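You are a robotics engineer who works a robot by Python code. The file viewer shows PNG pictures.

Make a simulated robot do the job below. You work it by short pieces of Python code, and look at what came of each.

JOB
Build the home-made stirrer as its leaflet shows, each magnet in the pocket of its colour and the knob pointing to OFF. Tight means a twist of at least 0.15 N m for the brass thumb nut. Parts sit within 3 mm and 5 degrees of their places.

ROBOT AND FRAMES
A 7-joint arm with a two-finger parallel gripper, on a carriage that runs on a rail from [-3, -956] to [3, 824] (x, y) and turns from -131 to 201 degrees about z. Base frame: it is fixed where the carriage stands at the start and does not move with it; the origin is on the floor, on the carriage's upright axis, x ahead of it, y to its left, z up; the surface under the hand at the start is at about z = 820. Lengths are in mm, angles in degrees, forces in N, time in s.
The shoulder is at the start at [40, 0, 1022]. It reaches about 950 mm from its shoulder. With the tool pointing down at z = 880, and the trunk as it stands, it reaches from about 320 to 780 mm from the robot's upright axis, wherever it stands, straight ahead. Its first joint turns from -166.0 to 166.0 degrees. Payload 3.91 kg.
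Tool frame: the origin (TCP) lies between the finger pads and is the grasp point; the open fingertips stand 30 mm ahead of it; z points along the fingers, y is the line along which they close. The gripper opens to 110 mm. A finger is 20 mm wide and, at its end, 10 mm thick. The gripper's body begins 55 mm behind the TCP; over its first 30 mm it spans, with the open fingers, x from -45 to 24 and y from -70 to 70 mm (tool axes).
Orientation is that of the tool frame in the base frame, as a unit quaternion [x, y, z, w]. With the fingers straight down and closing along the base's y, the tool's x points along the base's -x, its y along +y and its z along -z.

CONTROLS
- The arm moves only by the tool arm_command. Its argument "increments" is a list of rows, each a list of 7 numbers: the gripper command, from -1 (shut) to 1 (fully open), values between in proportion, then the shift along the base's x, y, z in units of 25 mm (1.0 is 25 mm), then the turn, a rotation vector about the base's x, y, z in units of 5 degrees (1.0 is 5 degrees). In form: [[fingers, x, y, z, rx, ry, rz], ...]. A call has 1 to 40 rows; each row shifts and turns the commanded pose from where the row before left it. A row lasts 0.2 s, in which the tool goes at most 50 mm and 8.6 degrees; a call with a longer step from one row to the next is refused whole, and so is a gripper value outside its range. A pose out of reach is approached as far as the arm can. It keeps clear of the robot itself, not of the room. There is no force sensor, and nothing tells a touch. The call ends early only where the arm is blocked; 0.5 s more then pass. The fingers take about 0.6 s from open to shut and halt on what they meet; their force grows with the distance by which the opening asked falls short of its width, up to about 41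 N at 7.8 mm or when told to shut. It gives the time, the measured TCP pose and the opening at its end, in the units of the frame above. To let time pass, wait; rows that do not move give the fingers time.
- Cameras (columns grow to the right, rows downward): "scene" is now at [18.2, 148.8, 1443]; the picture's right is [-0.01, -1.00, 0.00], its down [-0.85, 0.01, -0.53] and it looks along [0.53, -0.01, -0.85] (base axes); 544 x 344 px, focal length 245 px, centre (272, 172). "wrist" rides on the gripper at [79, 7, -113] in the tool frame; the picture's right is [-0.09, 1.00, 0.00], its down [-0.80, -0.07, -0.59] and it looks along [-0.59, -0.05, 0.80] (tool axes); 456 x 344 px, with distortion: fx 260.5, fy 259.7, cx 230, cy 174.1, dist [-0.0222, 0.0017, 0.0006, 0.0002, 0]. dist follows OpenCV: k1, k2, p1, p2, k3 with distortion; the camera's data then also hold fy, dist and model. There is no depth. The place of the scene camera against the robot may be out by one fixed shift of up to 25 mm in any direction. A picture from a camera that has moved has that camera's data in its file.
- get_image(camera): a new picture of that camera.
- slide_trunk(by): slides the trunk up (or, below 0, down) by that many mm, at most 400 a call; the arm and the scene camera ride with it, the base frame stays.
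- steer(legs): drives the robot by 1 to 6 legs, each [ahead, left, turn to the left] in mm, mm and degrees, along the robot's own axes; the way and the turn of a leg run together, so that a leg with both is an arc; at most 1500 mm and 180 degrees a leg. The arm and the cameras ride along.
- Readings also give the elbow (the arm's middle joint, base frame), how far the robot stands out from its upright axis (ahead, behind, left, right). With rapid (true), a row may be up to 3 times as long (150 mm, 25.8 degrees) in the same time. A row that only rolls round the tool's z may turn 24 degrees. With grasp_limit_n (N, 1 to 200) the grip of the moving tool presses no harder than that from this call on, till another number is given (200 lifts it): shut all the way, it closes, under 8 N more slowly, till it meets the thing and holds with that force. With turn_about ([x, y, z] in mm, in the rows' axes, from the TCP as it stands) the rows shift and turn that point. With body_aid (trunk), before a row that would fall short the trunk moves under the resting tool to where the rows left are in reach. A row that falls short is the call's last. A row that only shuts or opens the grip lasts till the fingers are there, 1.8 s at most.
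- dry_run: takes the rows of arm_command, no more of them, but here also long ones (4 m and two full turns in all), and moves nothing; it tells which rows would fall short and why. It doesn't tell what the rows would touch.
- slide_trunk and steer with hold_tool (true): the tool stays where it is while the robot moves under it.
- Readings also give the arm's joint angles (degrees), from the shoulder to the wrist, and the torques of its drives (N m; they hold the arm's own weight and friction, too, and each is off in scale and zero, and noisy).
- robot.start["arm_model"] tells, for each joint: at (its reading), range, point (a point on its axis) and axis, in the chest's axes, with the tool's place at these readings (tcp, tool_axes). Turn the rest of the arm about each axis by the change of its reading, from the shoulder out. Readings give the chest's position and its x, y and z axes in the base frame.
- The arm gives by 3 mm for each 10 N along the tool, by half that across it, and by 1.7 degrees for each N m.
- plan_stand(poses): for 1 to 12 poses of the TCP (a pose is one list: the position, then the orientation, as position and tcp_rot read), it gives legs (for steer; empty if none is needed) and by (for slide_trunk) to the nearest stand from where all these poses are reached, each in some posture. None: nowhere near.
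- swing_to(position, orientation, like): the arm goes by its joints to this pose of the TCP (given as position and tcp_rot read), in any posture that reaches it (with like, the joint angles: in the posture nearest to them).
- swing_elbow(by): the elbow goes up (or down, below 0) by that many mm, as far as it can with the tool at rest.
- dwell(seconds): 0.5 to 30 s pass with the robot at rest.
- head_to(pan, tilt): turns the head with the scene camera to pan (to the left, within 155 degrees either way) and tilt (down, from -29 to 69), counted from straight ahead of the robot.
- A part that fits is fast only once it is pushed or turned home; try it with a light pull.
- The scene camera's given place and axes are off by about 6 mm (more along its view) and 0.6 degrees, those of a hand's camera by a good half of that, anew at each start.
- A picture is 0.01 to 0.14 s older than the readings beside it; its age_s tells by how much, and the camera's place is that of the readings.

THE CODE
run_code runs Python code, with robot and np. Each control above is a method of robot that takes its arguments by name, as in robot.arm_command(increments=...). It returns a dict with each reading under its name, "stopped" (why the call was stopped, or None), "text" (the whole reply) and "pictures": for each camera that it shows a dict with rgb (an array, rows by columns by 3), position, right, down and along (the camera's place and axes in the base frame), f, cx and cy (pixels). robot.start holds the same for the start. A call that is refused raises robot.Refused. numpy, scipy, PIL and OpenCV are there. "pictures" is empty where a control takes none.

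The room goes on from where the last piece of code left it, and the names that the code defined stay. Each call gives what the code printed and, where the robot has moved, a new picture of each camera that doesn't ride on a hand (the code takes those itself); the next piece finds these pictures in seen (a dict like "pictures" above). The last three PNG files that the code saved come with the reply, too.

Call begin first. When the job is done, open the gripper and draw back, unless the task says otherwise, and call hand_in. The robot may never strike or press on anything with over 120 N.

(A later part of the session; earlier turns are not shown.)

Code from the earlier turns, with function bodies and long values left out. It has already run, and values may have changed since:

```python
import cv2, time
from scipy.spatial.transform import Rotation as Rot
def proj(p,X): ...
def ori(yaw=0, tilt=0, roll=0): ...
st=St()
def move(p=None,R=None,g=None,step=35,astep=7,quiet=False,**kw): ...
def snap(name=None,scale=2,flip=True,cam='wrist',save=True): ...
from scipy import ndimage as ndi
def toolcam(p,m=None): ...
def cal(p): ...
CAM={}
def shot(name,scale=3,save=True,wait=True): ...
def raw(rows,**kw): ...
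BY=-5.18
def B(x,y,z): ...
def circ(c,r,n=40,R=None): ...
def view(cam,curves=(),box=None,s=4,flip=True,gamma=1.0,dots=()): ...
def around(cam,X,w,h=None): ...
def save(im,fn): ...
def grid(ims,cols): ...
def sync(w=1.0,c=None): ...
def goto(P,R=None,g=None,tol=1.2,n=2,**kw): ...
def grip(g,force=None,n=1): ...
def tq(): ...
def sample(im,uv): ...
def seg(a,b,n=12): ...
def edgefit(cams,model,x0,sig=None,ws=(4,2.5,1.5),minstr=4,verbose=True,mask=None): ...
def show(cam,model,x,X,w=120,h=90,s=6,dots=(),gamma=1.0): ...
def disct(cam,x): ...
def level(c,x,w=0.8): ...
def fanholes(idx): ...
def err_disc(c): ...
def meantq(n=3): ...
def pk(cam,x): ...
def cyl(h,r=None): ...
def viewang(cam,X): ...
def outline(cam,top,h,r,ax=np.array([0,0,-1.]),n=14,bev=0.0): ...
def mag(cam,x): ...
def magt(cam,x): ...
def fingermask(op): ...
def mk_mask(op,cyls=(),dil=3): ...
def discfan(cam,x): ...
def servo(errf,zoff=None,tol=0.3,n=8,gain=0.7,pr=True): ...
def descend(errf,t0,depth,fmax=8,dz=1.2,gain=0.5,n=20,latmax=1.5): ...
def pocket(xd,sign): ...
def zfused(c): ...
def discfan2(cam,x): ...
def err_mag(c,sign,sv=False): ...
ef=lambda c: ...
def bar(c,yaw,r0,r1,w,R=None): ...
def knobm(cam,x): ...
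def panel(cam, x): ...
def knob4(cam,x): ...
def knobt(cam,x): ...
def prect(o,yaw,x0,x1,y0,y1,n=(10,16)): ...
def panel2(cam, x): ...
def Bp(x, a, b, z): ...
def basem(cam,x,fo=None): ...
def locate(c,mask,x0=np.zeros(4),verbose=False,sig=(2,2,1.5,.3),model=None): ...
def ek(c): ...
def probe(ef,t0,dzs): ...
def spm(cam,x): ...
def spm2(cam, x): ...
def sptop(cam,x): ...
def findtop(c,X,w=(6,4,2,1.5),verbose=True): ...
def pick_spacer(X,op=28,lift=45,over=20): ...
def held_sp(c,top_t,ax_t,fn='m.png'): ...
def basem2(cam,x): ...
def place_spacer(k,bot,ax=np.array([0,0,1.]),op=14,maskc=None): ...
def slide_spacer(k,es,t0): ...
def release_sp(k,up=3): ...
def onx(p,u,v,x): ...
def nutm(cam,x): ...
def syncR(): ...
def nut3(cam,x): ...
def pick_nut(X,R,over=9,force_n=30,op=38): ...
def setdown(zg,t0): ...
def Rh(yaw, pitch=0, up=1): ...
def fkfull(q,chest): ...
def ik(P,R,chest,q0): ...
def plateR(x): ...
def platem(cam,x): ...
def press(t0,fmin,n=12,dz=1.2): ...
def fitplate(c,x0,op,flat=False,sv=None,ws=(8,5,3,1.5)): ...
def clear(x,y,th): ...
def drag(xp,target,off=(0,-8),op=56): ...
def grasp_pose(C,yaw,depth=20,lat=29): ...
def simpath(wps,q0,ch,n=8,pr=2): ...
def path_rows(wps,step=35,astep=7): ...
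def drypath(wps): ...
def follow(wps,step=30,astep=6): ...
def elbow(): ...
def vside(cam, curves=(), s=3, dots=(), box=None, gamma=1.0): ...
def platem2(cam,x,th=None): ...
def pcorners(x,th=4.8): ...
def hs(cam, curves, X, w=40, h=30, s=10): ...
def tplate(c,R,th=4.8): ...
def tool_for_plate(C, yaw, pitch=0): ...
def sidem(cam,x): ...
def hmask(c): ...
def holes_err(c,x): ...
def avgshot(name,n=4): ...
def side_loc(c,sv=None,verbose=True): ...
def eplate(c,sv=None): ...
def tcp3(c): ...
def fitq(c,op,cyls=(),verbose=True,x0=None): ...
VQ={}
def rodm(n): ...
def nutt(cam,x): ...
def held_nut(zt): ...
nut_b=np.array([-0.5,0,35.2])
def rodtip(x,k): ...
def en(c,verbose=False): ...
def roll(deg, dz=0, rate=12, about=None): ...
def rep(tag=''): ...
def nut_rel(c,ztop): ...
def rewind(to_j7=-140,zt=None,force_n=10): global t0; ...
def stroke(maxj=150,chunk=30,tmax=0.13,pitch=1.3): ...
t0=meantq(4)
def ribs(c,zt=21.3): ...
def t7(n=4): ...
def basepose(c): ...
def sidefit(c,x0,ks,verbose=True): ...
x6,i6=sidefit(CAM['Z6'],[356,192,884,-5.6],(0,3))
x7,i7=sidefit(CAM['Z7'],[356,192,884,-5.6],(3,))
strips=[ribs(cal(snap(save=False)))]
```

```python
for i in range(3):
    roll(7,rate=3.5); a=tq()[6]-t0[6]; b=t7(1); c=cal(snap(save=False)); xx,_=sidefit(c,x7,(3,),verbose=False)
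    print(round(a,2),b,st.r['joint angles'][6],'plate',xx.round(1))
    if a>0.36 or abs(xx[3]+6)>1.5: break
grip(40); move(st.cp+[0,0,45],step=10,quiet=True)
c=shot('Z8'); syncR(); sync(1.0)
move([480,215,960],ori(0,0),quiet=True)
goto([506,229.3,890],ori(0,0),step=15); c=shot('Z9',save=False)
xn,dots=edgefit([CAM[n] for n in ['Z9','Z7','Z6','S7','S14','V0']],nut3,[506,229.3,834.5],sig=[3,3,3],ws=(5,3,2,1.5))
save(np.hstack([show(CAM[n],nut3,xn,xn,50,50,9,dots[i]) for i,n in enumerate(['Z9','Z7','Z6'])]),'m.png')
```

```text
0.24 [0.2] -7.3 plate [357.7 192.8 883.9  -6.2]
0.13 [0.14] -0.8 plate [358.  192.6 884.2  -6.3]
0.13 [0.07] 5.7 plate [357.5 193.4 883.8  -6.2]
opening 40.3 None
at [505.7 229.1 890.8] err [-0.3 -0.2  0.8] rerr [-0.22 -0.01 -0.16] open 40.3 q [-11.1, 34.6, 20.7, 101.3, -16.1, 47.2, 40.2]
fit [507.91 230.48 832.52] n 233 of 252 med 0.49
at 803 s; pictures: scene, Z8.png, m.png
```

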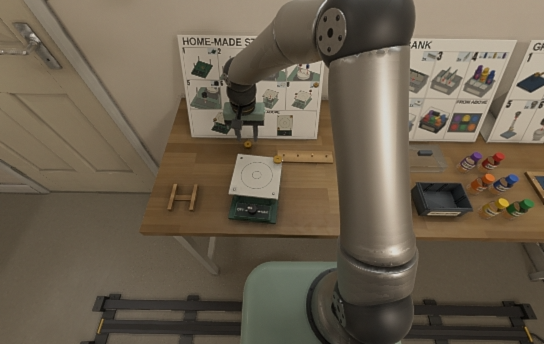

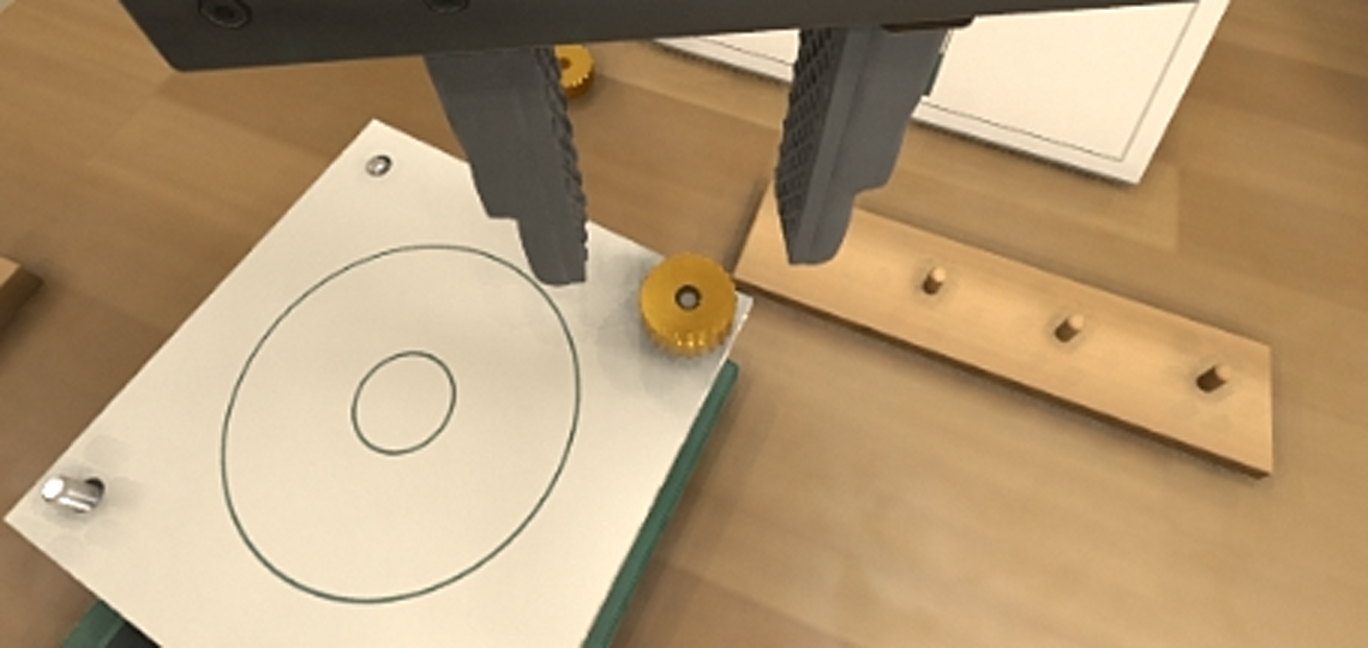

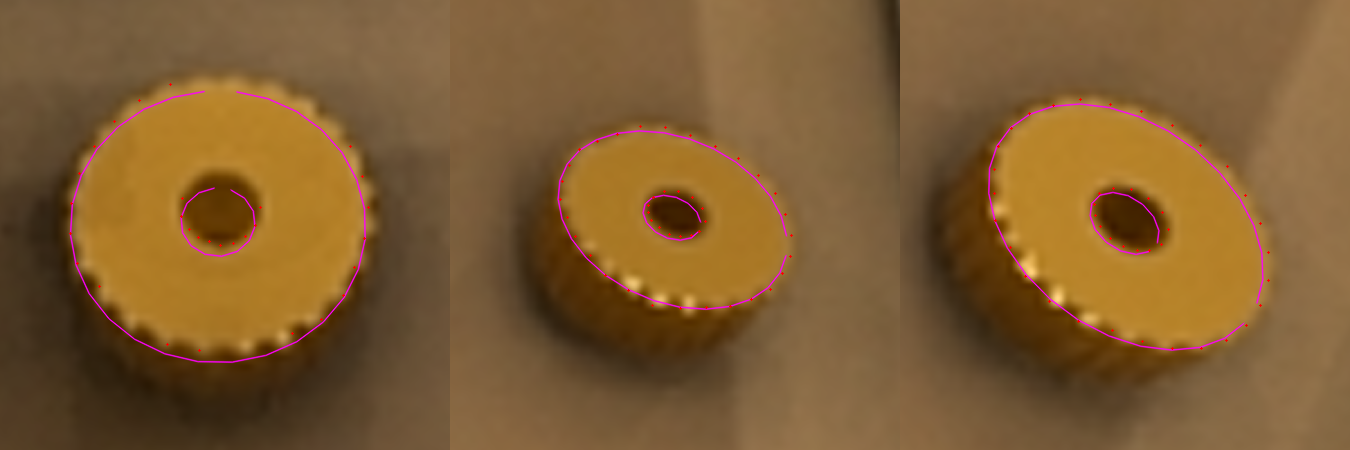

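```python
NUT2=np.array([508,230.3,833.])
move([480,215,965],quiet=True)
move([404,136.5,965],ori(110,0),g=36,quiet=True)
goto([404,136.5,930],step=12)
c=shot('tmp',save=False); X=nut_rel(c,897.8+c['tcpf'][2]-zfused(c)); e=X+[0,0,21]-c['tcpf']; print(e)
move(st.cp+e,step=4,quiet=True)
for i in range(3):
    c=cal(snap(save=False)); X=nut_rel(c,897.8+c['tcpf'][2]-zfused(c)); e=X+[0,0,21]-c['tcpf']; print('centre',e.round(2))
    if np.linalg.norm(e[:2])<0.45 and abs(e[2])<1: break
    move(st.cp+0.7*e,quiet=True)
# free-air reference for the same small turns
t0=meantq(4); fr=[]
roll(-12,rate=4)
for i in range(3): roll(4,rate=2); fr.append(round(tq()[6]-t0[6],2))
print('free',fr,t7(3))
grip(0,14); 
def ribs2(c):
    tc=toolcam(c); x,_=edgefit(tc,nutt,[0,0,21.3],sig=[3,3,.01],ws=(4,3,2,1.5),minstr=3,verbose=False)
    return view(tc,[],around(tc,x+[3,0,3],48,50),s=6),x
ims=[ribs2(avgshot('tmp',2))[0]]; strips=[ribs(CAM['tmp'])]
for i in range(7):
    roll(4,rate=2); a=tq()[6]-t0[6]; c=avgshot('tmp',2); im,x=ribs2(c); print(round(a,2),round(tq()[6]-t0[6],2),st.r['joint angles'][6],x.round(2),st.r['opening']); ims.append(im); strips.append(ribs(c))
save(grid(ims,4),'n.png'); save(cv2.resize(np.vstack(strips),None,fx=4,fy=2,interpolation=cv2.INTER_CUBIC),'m.png')
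```

```text
at [403.4 136.3 930.2] err [-0.6 -0.2  0.2] rerr [ 0.2  -0.11 -0.01] open 36.0 q [18.8, 18.4, 45.3, 125.4, -19.1, 42.8, -70.3]
[ -0.61414508  -0.78574149 -11.63296041]
centre [-1.03  0.83 -0.03]
centre [-0.24  0.01  0.12]
free [np.float64(0.04), np.float64(0.02), np.float64(0.03)] [-0.02 -0.03 -0.02]
opening 23.1 None
-0.01 -0.02 -65.5 [ 0.41 -0.16 21.3 ] 23.1
0.06 0.0 -62.0 [-0.31 -0.22 21.3 ] 22.6
0.07 0.02 -58.4 [-0.26 -0.2  21.3 ] 22.3
0.16 0.14 -55.0 [-0.46 -0.11 21.3 ] 22.4
0.18 0.16 -51.5 [ 0.22 -0.26 21.3 ] 22.4
0.15 0.11 -47.8 [-0.16 -0.2  21.3 ] 22.6
0.18 0.17 -44.3 [ 0.29 -0.35 21.3 ] 23.0
at 828 s; pictures: scene, n.png, m.png
```

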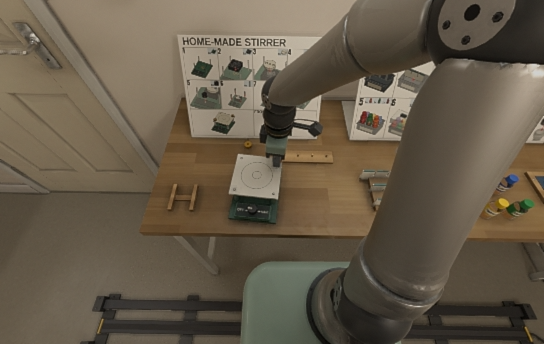

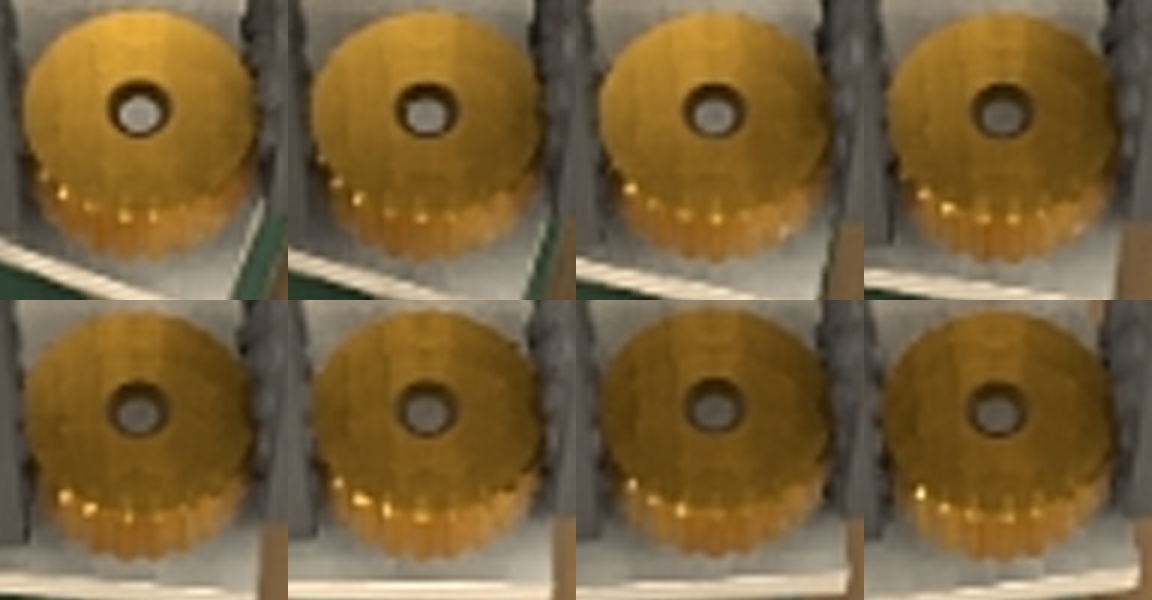

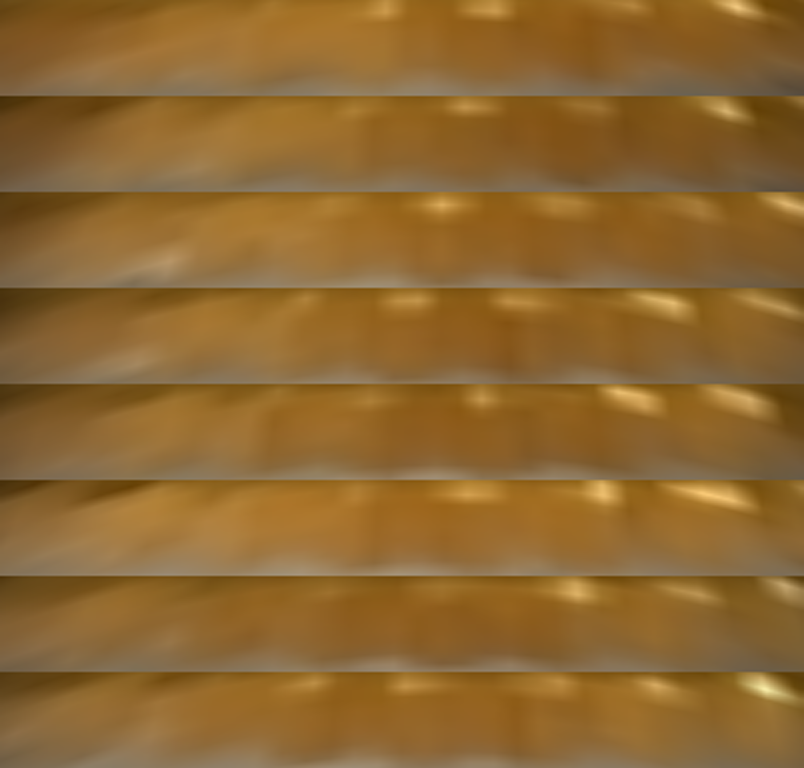

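```python
grip(40); move(st.cp+[0,0,45],step=10,quiet=True); syncR(); sync(1.0)
move([480,215,960],ori(0,0),quiet=True)
goto([508,230.3,885],ori(0,0),step=15)
zg=pick_nut(NUT2,ori(0,0),over=9,force_n=25); print(zg)
nut_t=held_nut(zg-833); nut_b=nut_t+[0,0,14]
move([490,230,965],quiet=True)
K='FL'; X=B(-52,52,895.3)
move([X[0],X[1],965],ori(BY,0),quiet=True)
c=shot('Z10',save=False); PQ=fitq(c,24,[(nut_b,12.5,21,35)],x0=np.array([357.8,193,884,-6.1,0,0])); PQ[4:]=0
x=PQ; R=plateR(x); VQ['Z10']=x; c['name']='Z10'
print('rod in plate frame, by the base model:',R.inv().apply(B(-52,52,884)-x[:3]))
y,dots=edgefit(c,rodm('Z10'),[*R.inv().apply(B(-52,52,884)-x[:3])[:2],11.3,3],sig=[1,1,.1,.2],ws=(2.5,2,1.5))
save(np.hstack([view(c,[a for a,b in platem(c,x)],box=(60,0,300,200),s=3),view(c,[a for a,b in rodm('Z10')(c,y)],around(c,X-[0,0,5],40,40),s=15,dots=dots[0])]),'n.png')
```

```text
opening 39.8 None
at [506.7 229.7 885.3] err [-1.3 -0.6  0.3] rerr [-0.23 -0.09 -0.27] open 39.8 q [-12.0, 35.2, 19.5, 101.1, -15.7, 46.5, 39.9]
fit [507.58 230.33 833.  ] n 42 of 42 med 0.24
fit [507.61 230.27 833.  ] n 42 of 42 med 0.26
[ -0.64   0.68 -11.33]
opening 22.2 None
854.1818726059154
fit [-0.35 -0.11 21.18] n 41 of 42 med 0.27
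fit [ 3.5825e+02  1.9197e+02  8.8290e+02 -6.1800e+00  5.0000e-02  3.0000e-02] n 45 of 104 med 0.14
rod in plate frame, by the base model: [-54.0508546   51.99952056   1.10324983]
fit [-54.62  52.2   11.3    3.68] n 17 of 20 med 0.21
at 846 s; pictures: scene, m.png, n.png
```

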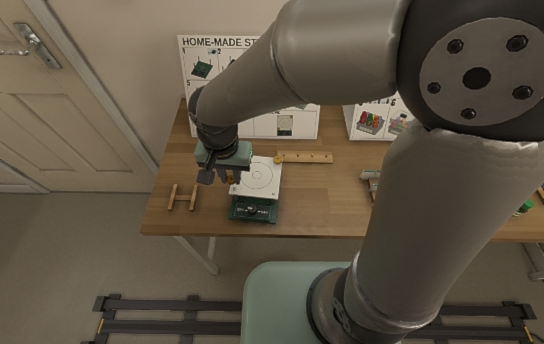

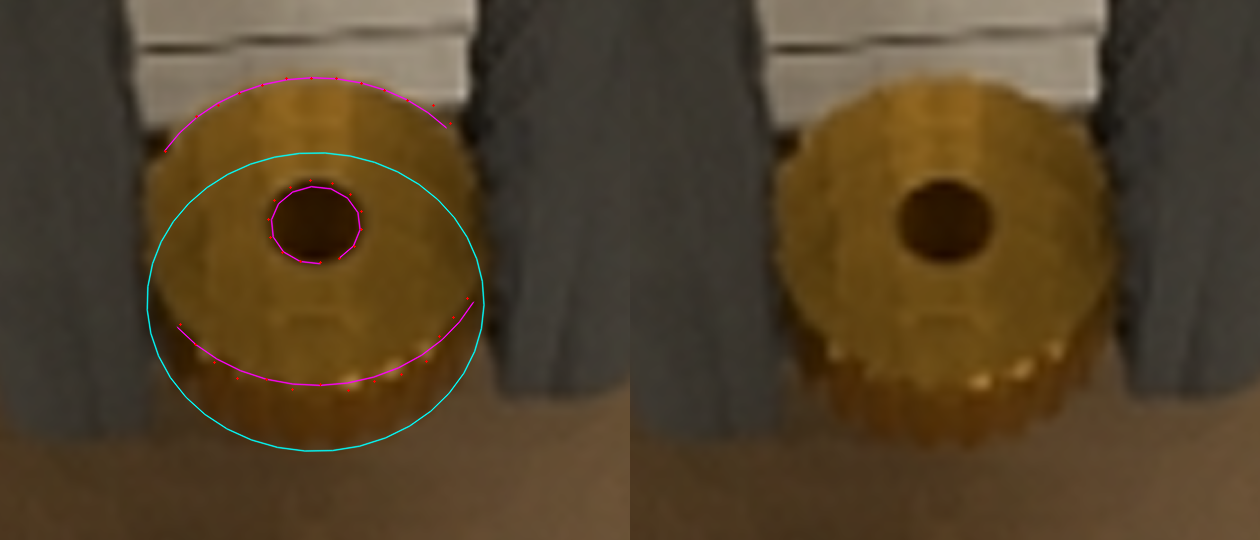

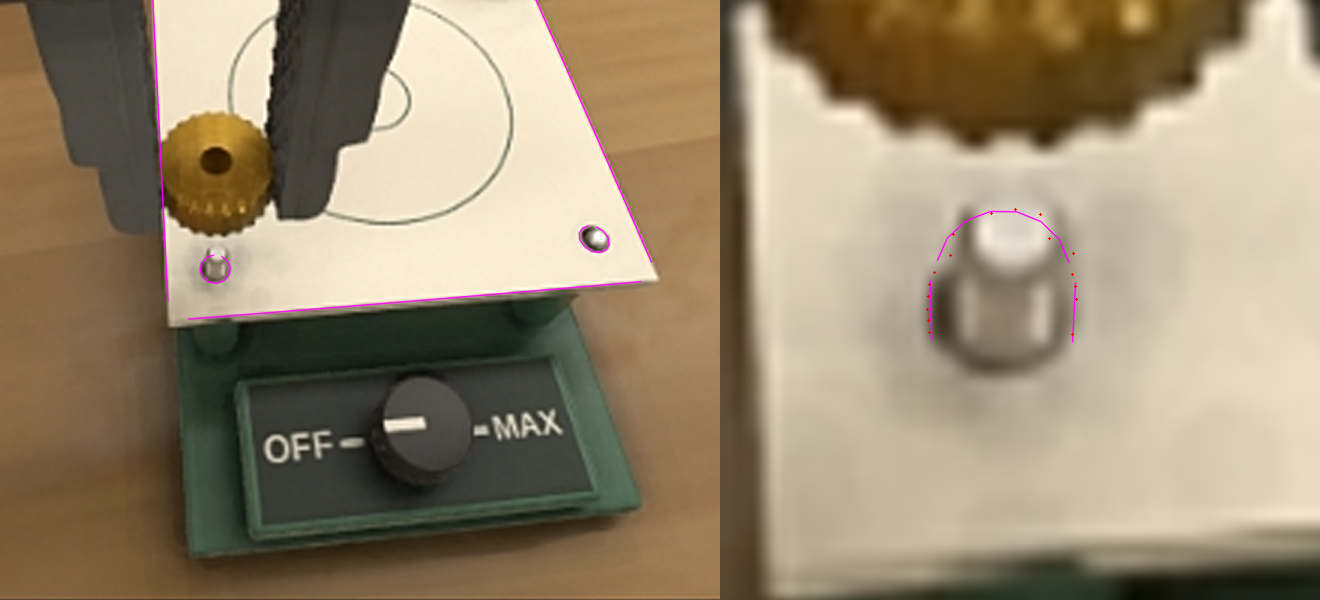

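```python
def panelm(cam,x):
    o=Bp(x,-90,0,848); yaw=BY+x[3]
    return bar(o,yaw+90,14.2,20.8,2.2)+prect(o,yaw,-17.9,17.9,-44.8,44.8)
nmask=mk_mask(24,[(nut_b,12.5,21,35)])
def en2(c,verbose=False):
    x,dots=edgefit(c,panelm,np.zeros(4),sig=(1.5,1.5,1,.3),mask=nmask,verbose=verbose,minstr=3,ws=(3,2,1.5))
    if verbose: save(view(c,[a for a,b in panelm(c,x)]+[circ(Bp(x,-52,52,895),2.5),circ(Bp(x,-52,52,884),3)],box=(60,0,300,200),s=4,dots=dots[0]),'n.png')
    return Bp(x,-52,52,895.3)-(c['tcpf']+c['Rf'].apply(nut_b))
e=en2(CAM['Z10'],True); print(e)
move(st.cp+[e[0],e[1],e[2]+5],quiet=True,step=6)
servo(en2,3,tol=0.4,n=4); t0=meantq()
e,F=descend(en2,t0,9,fmax=5,dz=1.1)
c=shot('Z11'); print(edgefit(toolcam(c),nutt,nut_t,sig=[3,3,.01],ws=(4,3,2,1.5),minstr=3)[0],tcp3(c))
```

```text
fit [ 0.29 -0.85 -1.01 -0.64] n 56 of 68 med 0.07
[  1.29777533  -0.62547716 -35.09047713]
servo [ 0.2   0.56 -4.75]
servo [-0.01 -0.26 -3.63]
z 933.7 e [ 0.11 -0.13 -3.79] F [-0.1 -0.3  0.5]
z 932.6 e [-0.72  0.45 -1.96] F [-0.5 -0.3  0.8]
z 931.5 e [-0.83  0.46 -1.04] F [-0.  -0.2  0.9]
z 930.4 e [-0.18 -0.11  0.15] F [ 0.2 -0.2  1.1]
z 929.3 e [ 0.15 -0.17  1.57] F [-0.1 -0.1  1.4]
z 928.2 e [0.23 0.87 2.06] F [-0.  -0.2  1.8]
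z 927.1 e [0.15 0.93 3.86] F [0.4 0.2 0.2]
z 926.0 e [0.05 0.84 4.89] F [ 0.2 -0.1  1.1]
z 924.9 e [0.11 0.81 5.14] F [ 0.4  0.3 -0.5]
z 923.8 e [-0.04  0.4   7.29] F [ 0.6  1.4 -1.7]
z 922.7 e [-0.03  0.3   7.3 ] F [0.1 0.1 1.4]
z 921.6 e [0.02 0.3  7.27] F [3.4 2.4 2.5]
z 920.5 e [0.01 0.3  7.26] F [ 2.1 -0.6  7.2]
fit [-0.55 -0.17 21.18] n 40 of 42 med 0.24
[-0.54702719 -0.17339729 21.18195202] [310.3471735  249.02308072 923.30281643]
at 855 s; pictures: scene, n.png, Z11.png
```

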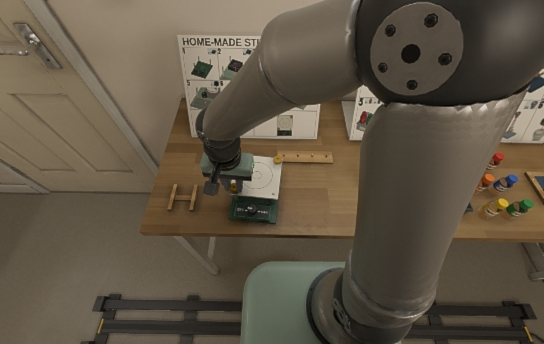

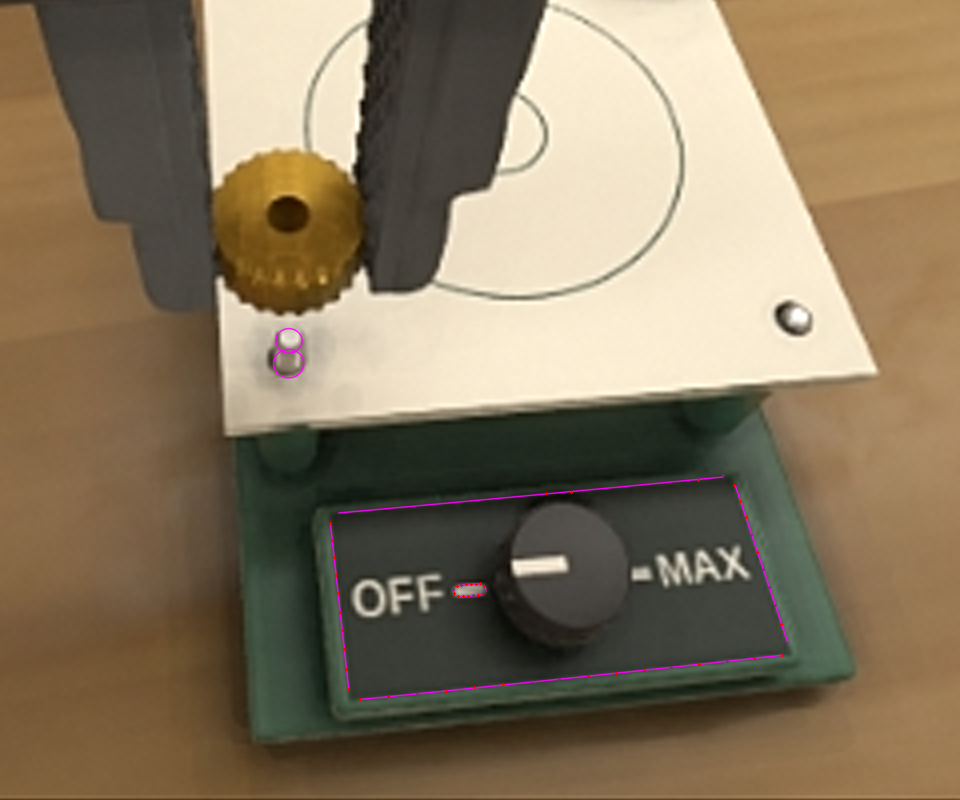

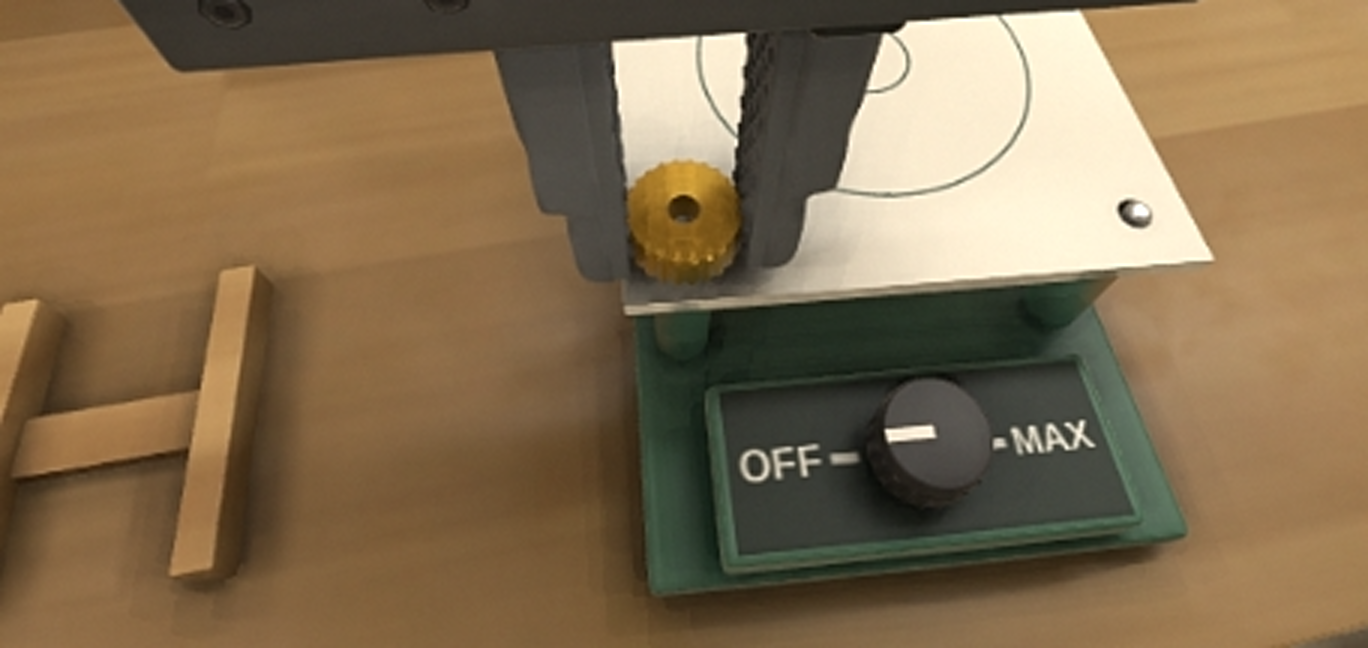

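```python
move(st.cp+[0,0,0.6],quiet=True); rep('start'); TOT=0
for i in range(3):
    roll(33,rate=8); TOT+=33; p,F,c=rep(i)
ZN=p[2]-21.2
def stroke2(maxj=150,chunk=40,tmax=0.12):
    global TOT
    while st.r['joint angles'][6]<maxj-chunk*0.9:
        roll(chunk,dz=-1.0*chunk/360,rate=8); TOT+=chunk; p,F,c=rep(TOT)
        if abs(tq()[6]-t0[6])>tmax: return True
    return False
for s_ in range(4):
    rewind(zt=902.0-TOT/360); t0=meantq(3)
    if TOT<400: move(st.cp+[0,0,-1.0],quiet=True)
    hit=stroke2(); print('hit',hit)
    if hit: break
c=shot('Z12')
```

```text
start cmdz 921.1 tcp [310.3 249.  923.3] F [ 1.9 -0.3  6.6] t7 0.08 J7 58.3 J3 24.3 lag [-0.4 -0.4 -0.2] open 22.2
0 cmdz 921.1 tcp [310.5 249.5 923.6] F [ 2.3 -2.5  5.6] t7 0.04 J7 88.8 J3 18.1 lag [-0.4 -0.1 -0.2] open 22.2
1 cmdz 921.1 tcp [310.3 248.8 923. ] F [ 3.2 -2.8  4.5] t7 0.03 J7 120.8 J3 15.3 lag [-0.3 -0.1 -0.1] open 22.2
2 cmdz 921.1 tcp [310.6 248.9 922.9] F [3.1 0.6 4.5] t7 0.02 J7 151.3 J3 9.4 lag [-0.2  0.   0. ] open 22.2
opening 33.9 None
centre [ 0.35 -1.67 -0.21]
centre [-0.36 -0.11  0.95]
opening 22.7 None
regrip cmdz 921.9 tcp [310.4 248.4 921.8] F [-0.4  0.3  0.1] t7 -0.06 J7 -135.7 J3 76.4 lag [-0.1  0.  -0.3] open 22.7
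139 cmdz 920.8 tcp [310.1 248.6 921.7] F [-1.2 -0.4  2.3] t7 0.03 J7 -104.4 J3 68.0 lag [ 0.1  0.  -0.2] open 22.4
179 cmdz 920.7 tcp [309.6 248.9 921.2] F [-3.1 -0.3  5.7] t7 0.06 J7 -72.2 J3 57.9 lag [ 0.1  0.  -0.5] open 22.4
219 cmdz 920.6 tcp [309.6 248.9 921.2] F [-2.3  4.3  0.8] t7 0.05 J7 -39.2 J3 48.1 lag [ 0.4  0.  -0.3] open 22.4
259 cmdz 920.5 tcp [309.9 249.  921.1] F [-0.6  4.7 -0.1] t7 0.06 J7 -3.9 J3 38.6 lag [ 0.3 -0.4 -0.1] open 22.4
299 cmdz 920.4 tcp [310.4 248.7 921. ] F [-0.6  5.2  0.6] t7 0.06 J7 32.5 J3 30.1 lag [ 0.2 -0.4 -0.3] open 22.4
339 cmdz 920.3 tcp [310.3 248.8 920.3] F [-0.4  7.4 -3.2] t7 0.03 J7 69.7 J3 22.1 lag [-0.1 -0.4 -0.2] open 22.4
379 cmdz 920.2 tcp [310.6 249.  920.3] F [-3.1  6.9 -3.1] t7 0.06 J7 107.1 J3 14.8 lag [ 0.  -0.1 -0.5] open 22.4
419 cmdz 920.0 tcp [310.  248.9 920.3] F [-0.8  7.2 -3.2] t7 0.02 J7 144.2 J3 7.8 lag [ 0.2 -0.  -0.3] open 22.4
hit False
opening 34.6 None
centre [-0.12  0.68 -0.19]
centre [-0.52 -0.13  0.69]
centre [ 0.05  0.3  -0.27]
opening 23.1 None
regrip cmdz 921.4 tcp [309.9 248.2 922.1] F [-0.4  0.1 -0.2] t7 -0.0 J7 -136.1 J3 74.5 lag [-0.1  0.2 -0. ] open 23.1
459 cmdz 921.3 tcp [309.4 248.5 921.4] F [-0.7 -0.4  2.9] t7 0.02 J7 -104.6 J3 65.7 lag [ 0.2  0.3 -0.4] open 23.1
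499 cmdz 921.2 tcp [309.9 249.3 922.4] F [0.3 3.3 1.5] t7 0.03 J7 -72.2 J3 55.6 lag [ 0.1 -0.1 -0.1] open 23.1
539 cmdz 921.1 tcp [310.5 248.4 922.2] F [-3.1  2.5  1.7] t7 0.05 J7 -38.0 J3 45.7 lag [ 0.1 -0.3 -0.2] open 22.6
579 cmdz 921.0 tcp [310.3 248.7 921.5] F [ 0.1  4.6 -0.9] t7 0.03 J7 -2.7 J3 36.8 lag [ 0.3 -0.2 -0.2] open 22.6
619 cmdz 920.8 tcp [309.5 249.  921.8] F [-2.1  6.4 -5.6] t7 0.02 J7 34.3 J3 28.6 lag [ 0.1 -0.3 -0.2] open 22.6
659 cmdz 920.7 tcp [310.2 249.2 921.7] F [-2.9  5.9 -2.6] t7 0.03 J7 71.3 J3 20.9 lag [-0.2 -0.  -0.1] open 22.6
699 cmdz 920.6 tcp [310.  249.6 921.5] F [-2.8  6.7 -3.1] t7 0.08 J7 109.0 J3 13.7 lag [-0.1 -0.1 -0.5] open 22.6
739 cmdz 920.5 tcp [310.8 249.3 921.3] F [ 0.3  3.9 -5.5] t7 0.03 J7 146.5 J3 6.8 lag [-0.1  0.1 -0.4] open 22.6
hit False
opening 33.5 None
centre [ 0.37 -1.09 -1.73]
centre [ 0.51  0.04 -0.41]
centre [-0.75  1.35 -0.22]
centre [-0.15 -0.33 -0.34]
opening 22.5 None
regrip cmdz 919.9 tcp [310.5 248.8 921.3] F [-0.1  0.   0.7] t7 -0.02 J7 -136.7 J3 73.4 lag [-0.  -0.1 -0.2] open 22.5
779 cmdz 919.8 tcp [310.4 248.8 921. ] F [ 1.8 -1.2  2.6] t7 0.05 J7 -104.9 J3 64.4 lag [-0.  -0.2 -0.4] open 22.6
819 cmdz 919.6 tcp [310.4 248.8 920.8] F [ 1.  -1.7  2.1] t7 0.04 J7 -72.6 J3 54.4 lag [ 0.  -0.2 -0.2] open 22.6
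859 cmdz 919.5 tcp [310.2 249.3 920.9] F [ 0.8  4.3 -0.5] t7 0.04 J7 -38.4 J3 44.7 lag [ 0.2 -0.3 -0.3] open 22.6
899 cmdz 919.4 tcp [310.3 248.8 920.8] F [ 0.7  6.2 -4.7] t7 0.07 J7 -3.1 J3 35.8 lag [ 0.5 -0.4 -0.2] open 22.6
939 cmdz 919.3 tcp [310.7 248.9 920.4] F [-0.2  4.1 -5.5] t7 0.07 J7 33.5 J3 27.6 lag [ 0.1 -0.  -0.5] open 22.6
979 cmdz 919.2 tcp [310.6 248.6 920.7] F [-2.3  7.4 -7. ] t7 0.05 J7 70.6 J3 20.0 lag [-0.1  0.  -0.4] open 22.6
1019 cmdz 919.1 tcp [310.9 248.7 920.6] F [ 0.7  4.7 -4.4] t7 0.02 J7 108.2 J3 12.8 lag [-0.  -0.  -0.5] open 22.1
1059 cmdz 919.0 tcp [310.1 248.6 920.1] F [ 3.   4.7 -4.3] t7 0.02 J7 145.8 J3 5.9 lag [-0.  -0.1 -0.5] open 22.4
hit False
opening 34.5 None
centre [ 0.68 -0.25 -2.79]
centre [ 0.57 -0.27  0.11]
centre [-0.2   0.83 -0.83]
centre [ 0.12  0.28 -0.45]
opening 22.8 None
regrip cmdz 917.5 tcp [309.7 248.5 920.1] F [-0.5  0.1  0.6] t7 -0.01 J7 -137.2 J3 72.4 lag [-0.1  0.1 -0.3] open 22.8
1099 cmdz 917.4 tcp [309.5 248.9 919.8] F [-4.5 -0.4  2.8] t7 0.03 J7 -105.9 J3 63.3 lag [0.1 0.  0. ] open 22.7
1139 cmdz 917.3 tcp [310.1 249.5 919.1] F [-5.4  0.3 -1.1] t7 0.03 J7 -73.0 J3 53.3 lag [ 0.2 -0.1 -0.4] open 22.7
1179 cmdz 917.2 tcp [310.5 249.8 919.1] F [-7.1  1.1  0.3] t7 0.03 J7 -38.8 J3 43.5 lag [-0.2  0.2 -0.2] open 22.6
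1219 cmdz 917.1 tcp [310.8 249.4 919.8] F [-2.9  2.8 -1.3] t7 0.05 J7 -3.0 J3 34.6 lag [ 0.1 -0.1 -0.3] open 22.6
1259 cmdz 917.0 tcp [310.7 249.1 919.7] F [ 0.6  5.4 -2.9] t7 0.02 J7 33.9 J3 26.4 lag [ 0.2 -0.3 -0.4] open 22.6
1299 cmdz 916.8 tcp [310.8 249.1 919.6] F [-1.8  6.7 -6.9] t7 0.04 J7 70.7 J3 18.8 lag [-0.3 -0.1 -0.2] open 22.7
1339 cmdz 916.7 tcp [310.6 248.5 919.4] F [-2.7  3.7 -4.2] t7 0.09 J7 107.8 J3 11.6 lag [-0.3  0.  -0. ] open 22.7
1379 cmdz 916.6 tcp [310.6 248.2 919.4] F [-3.   0.2 -6.7] t7 0.1 J7 145.5 J3 4.6 lag [-0.4  0.4 -0.3] open 22.7
hit False
at 938 s; pictures: scene, Z12.png
```

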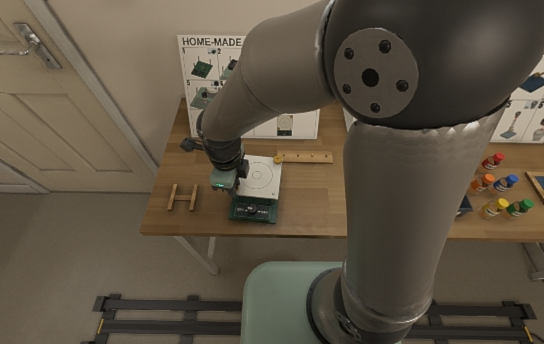

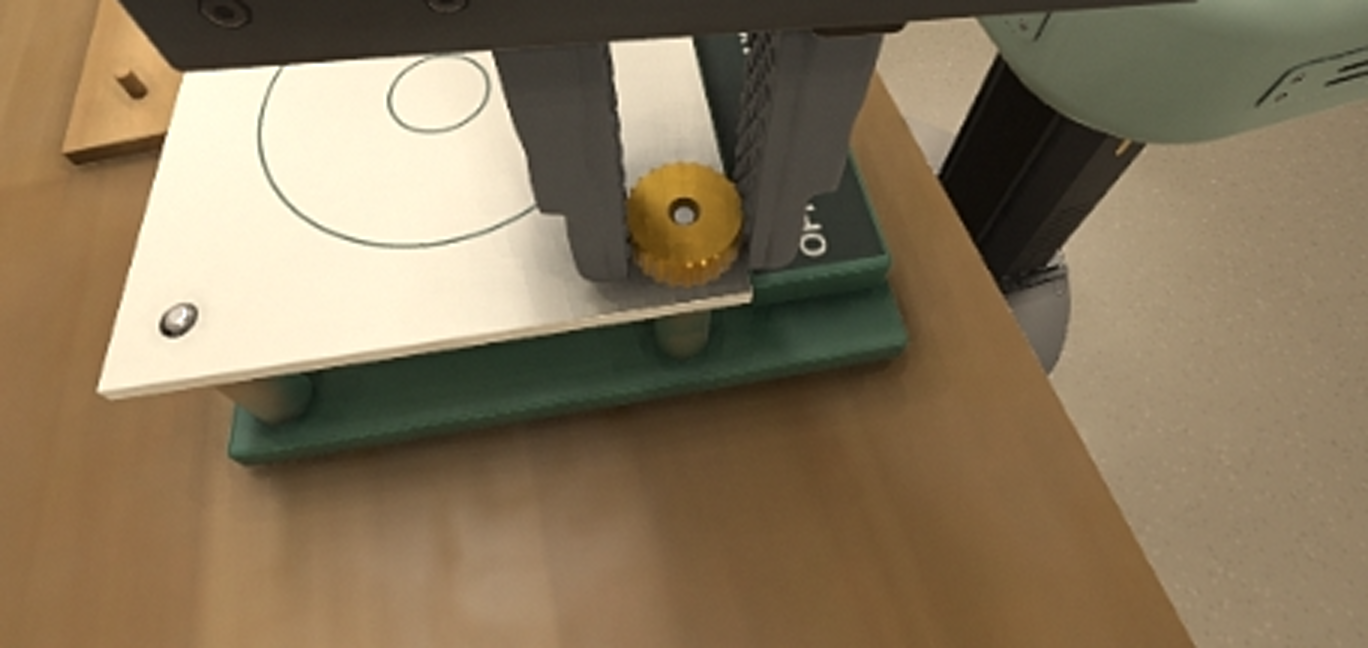

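```python
rewind(to_j7=-50,zt=898.0,force_n=32)
t0=meantq(4); print('zero',t0[6])
strips=[ribs(cal(snap(save=False)))]; hist=[]
def baseyaw(c):
    x,_=edgefit(c,panelm,np.array([0,0,0,-.6]),sig=(2,2,1,3),mask=nmask,verbose=False,minstr=3,ws=(5,3,2,1.5)); return x
for i in range(22):
    roll(6,rate=2); a=tq()[6]-t0[6]; hist.append(a); c=cal(snap(save=False)); strips.append(ribs(c)); bx=baseyaw(c)
    print(6*(i+1),round(a,2),st.r['joint angles'][6],c['tcpf'].round(1),'base',bx.round(1))
    if len(hist)>2 and np.mean(hist[-3:])>0.27: break
    if i>8 and abs(bx[3]+.6)>3: break
save(cv2.resize(np.vstack(strips),None,fx=3,fy=1,interpolation=cv2.INTER_CUBIC),'m.png'); c=shot('Z13')
```

```text
opening 33.5 None
centre [-0.74  0.99 -1.66]
centre [ 0.41 -0.16 -0.39]
opening 22.2 None
regrip cmdz 916.5 tcp [310.  249.6 919.6] F [-0.5 -1.   2.2] t7 0.07 J7 -55.8 J3 46.2 lag [ 0.2  0.  -0.2] open 22.2
zero 0.08499999999999999
6 0.09 -50.8 [310.5 249.2 919.6] base [-0.  -1.4  0.3 -0.8]
12 0.09 -45.4 [310.3 249.4 919.1] base [-2.1 -0.2 -4.2 -1.3]
18 0.1 -40.2 [310.1 249.7 919.4] base [ 1.5 -3.3  6.3 -0.6]
24 0.11 -34.7 [309.7 249.5 918.4] base [ 3.2 -5.7 14.1 -1.2]
30 0.12 -29.2 [310.4 249.6 918.6] base [-0.3 -1.2 -0.2 -0.8]
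36 0.1 -24.2 [309.9 249.6 919.6] base [-1.  -1.2  0.1 -1. ]
42 0.12 -18.7 [309.7 249.8 919.6] base [ 1.  -0.9  0.  -0.8]
48 0.11 -13.3 [309.8 249.7 919.4] base [ 0.8 -1.4  0.2 -1. ]
54 0.14 -7.8 [310.1 249.7 919.4] base [ 1.  -1.3  0.  -1.1]
60 0.15 -2.2 [310.2 249.3 918.6] base [ 0.8 -1.9 -0.5 -1.2]
66 0.15 3.5 [309.9 249.8 918.9] base [-3.1 -6.  17.  -1.1]
72 0.14 8.7 [310.  249.3 919.1] base [ 1.3 -0.8 -3.  -0.9]
78 0.15 14.3 [311.  249.9 918.9] base [-3.1 -4.6 18.  -0.8]
84 0.16 19.7 [310.6 249.7 918.6] base [-4.  -2.1 17.4 -1.3]
90 0.14 25.2 [310.6 249.1 919.1] base [-1.1  0.7  5.6 -0.9]
96 0.2 30.7 [310.7 249.4 918.8] base [-0.6  1.9  5.4 -0.3]
102 0.16 36.1 [310.5 249.1 919.1] base [-1.3  1.4  5.8 -0.9]
108 0.14 42.1 [310.7 249.6 918.4] base [-0.8 -0.8 -0.9 -1.1]
114 0.2 47.5 [311.1 249.9 918.6] base [-0.5 -0.6 -0.8 -1.2]
120 0.19 53.0 [310.4 249.5 919. ] base [-1.4 -0.8 -0.2 -1.1]
126 0.2 58.5 [310.8 249.  919. ] base [-0.9 -1.2 -0.3 -1.1]
132 0.2 64.2 [310.7 249.4 919.6] base [-0.8 -0.8  0.2 -1. ]
at 965 s; pictures: scene, m.png, Z13.png
```

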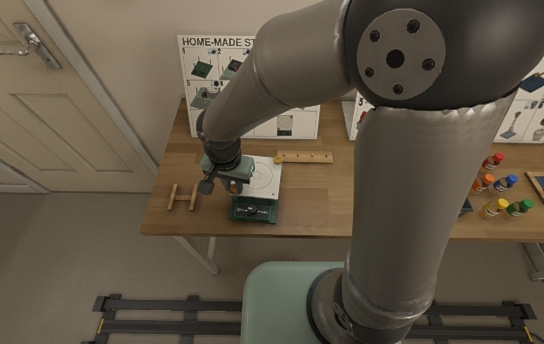

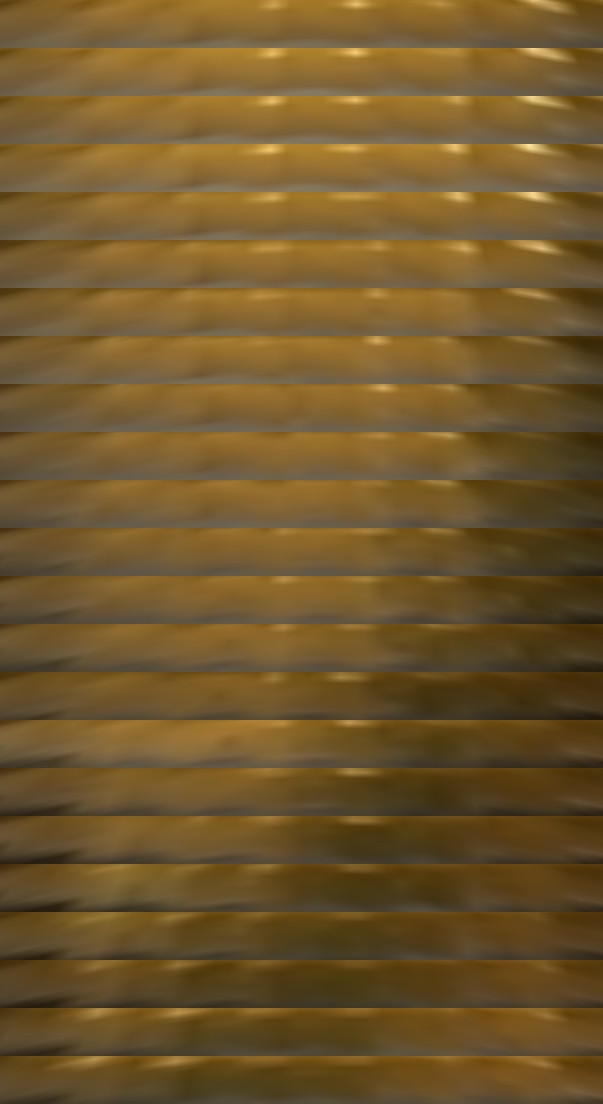

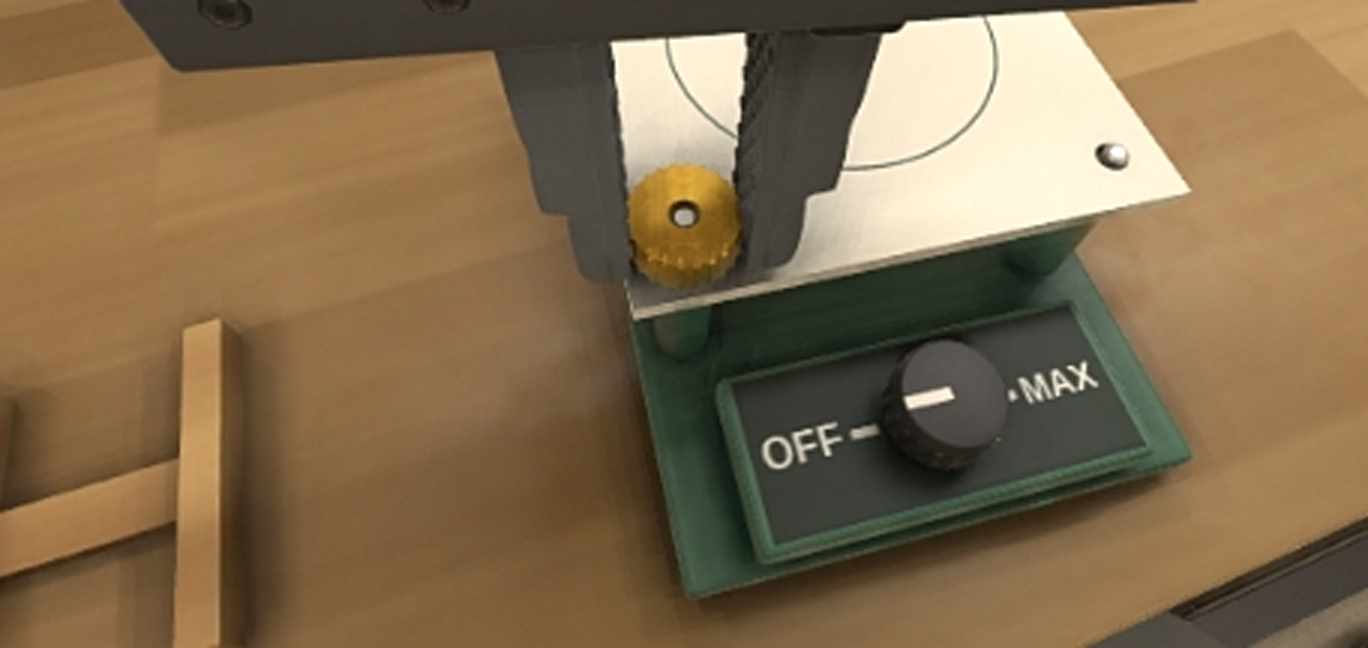

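```python
grip(0,200)
def ribshift(s0,s1):
    a=s0[:10].astype(float).sum(2).max(0); b=s1[:10].astype(float).sum(2).max(0)
    a=a-ndi.gaussian_filter1d(a,12); b=b-ndi.gaussian_filter1d(b,12)
    cs=[np.dot(a[20:-20],np.roll(b,k)[20:-20]) for k in range(-10,18)]
    return (np.argmax(cs)-10)*0.5
strips=[ribs(cal(snap(save=False)))]; hist=[]
for i in range(15):
    roll(6,rate=2); a=tq()[6]-t0[6]; hist.append(a); c=cal(snap(save=False)); strips.append(ribs(c)); bx=baseyaw(c)
    print(6*(i+1),round(a,2),'slip',ribshift(strips[-2],strips[-1]),st.r['joint angles'][6],c['tcpf'].round(1),'base',bx.round(1),st.r['opening'])
    if len(hist)>2 and np.mean(hist[-3:])>0.28: break
    if abs(bx[3]+1)>2.5 and abs(bx[2])<2: break
save(cv2.resize(np.vstack(strips),None,fx=3,fy=1.4,interpolation=cv2.INTER_CUBIC),'m.png'); c=shot('Z14')
```

```text
opening 21.8 None
6 0.2 slip -0.5 69.9 [310.8 249.4 918.4] base [-0.5 -0.6 -0.9 -1. ] 21.8
12 0.22 slip 0.0 75.2 [310.7 249.5 919. ] base [-0.8 -0.5 -0.3 -0.9] 21.8
18 0.22 slip 1.5 80.9 [310.4 249.2 918.7] base [-1.3 -1.  -0.5 -1.3] 21.8
24 0.26 slip 0.5 86.5 [310.9 249.5 918.5] base [-0.7 -0.6 -0.8 -1.3] 21.8
30 0.26 slip 0.5 92.2 [310.4 249.1 919.2] base [ 0.6 -1.1 -0.1 -1.1] 21.8
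36 0.12 slip 0.0 97.6 [310.3 249.1 918.8] base [-0.7 -0.4 -0.5 -0.5] 21.8
42 0.26 slip 0.0 102.9 [311.  249.  918.6] base [-0.7 -1.  -0.5 -1.3] 21.8
48 0.25 slip 0.0 108.5 [311.  248.7 918.7] base [-0.2 -1.  -0.6 -0.9] 21.8
54 0.26 slip 1.0 114.0 [310.7 249.1 918.8] base [-0.7 -0.7 -0.4 -1.1] 21.8
60 0.28 slip -0.5 119.5 [310.8 249.2 918.9] base [-0.4 -0.6 -0.5 -0.9] 21.8
66 0.46 slip 4.5 124.9 [310.4 249.2 919.5] base [-0.9 -1.8  0.  -1.2] 22.6
at 975 s; pictures: scene, m.png, Z14.png
```

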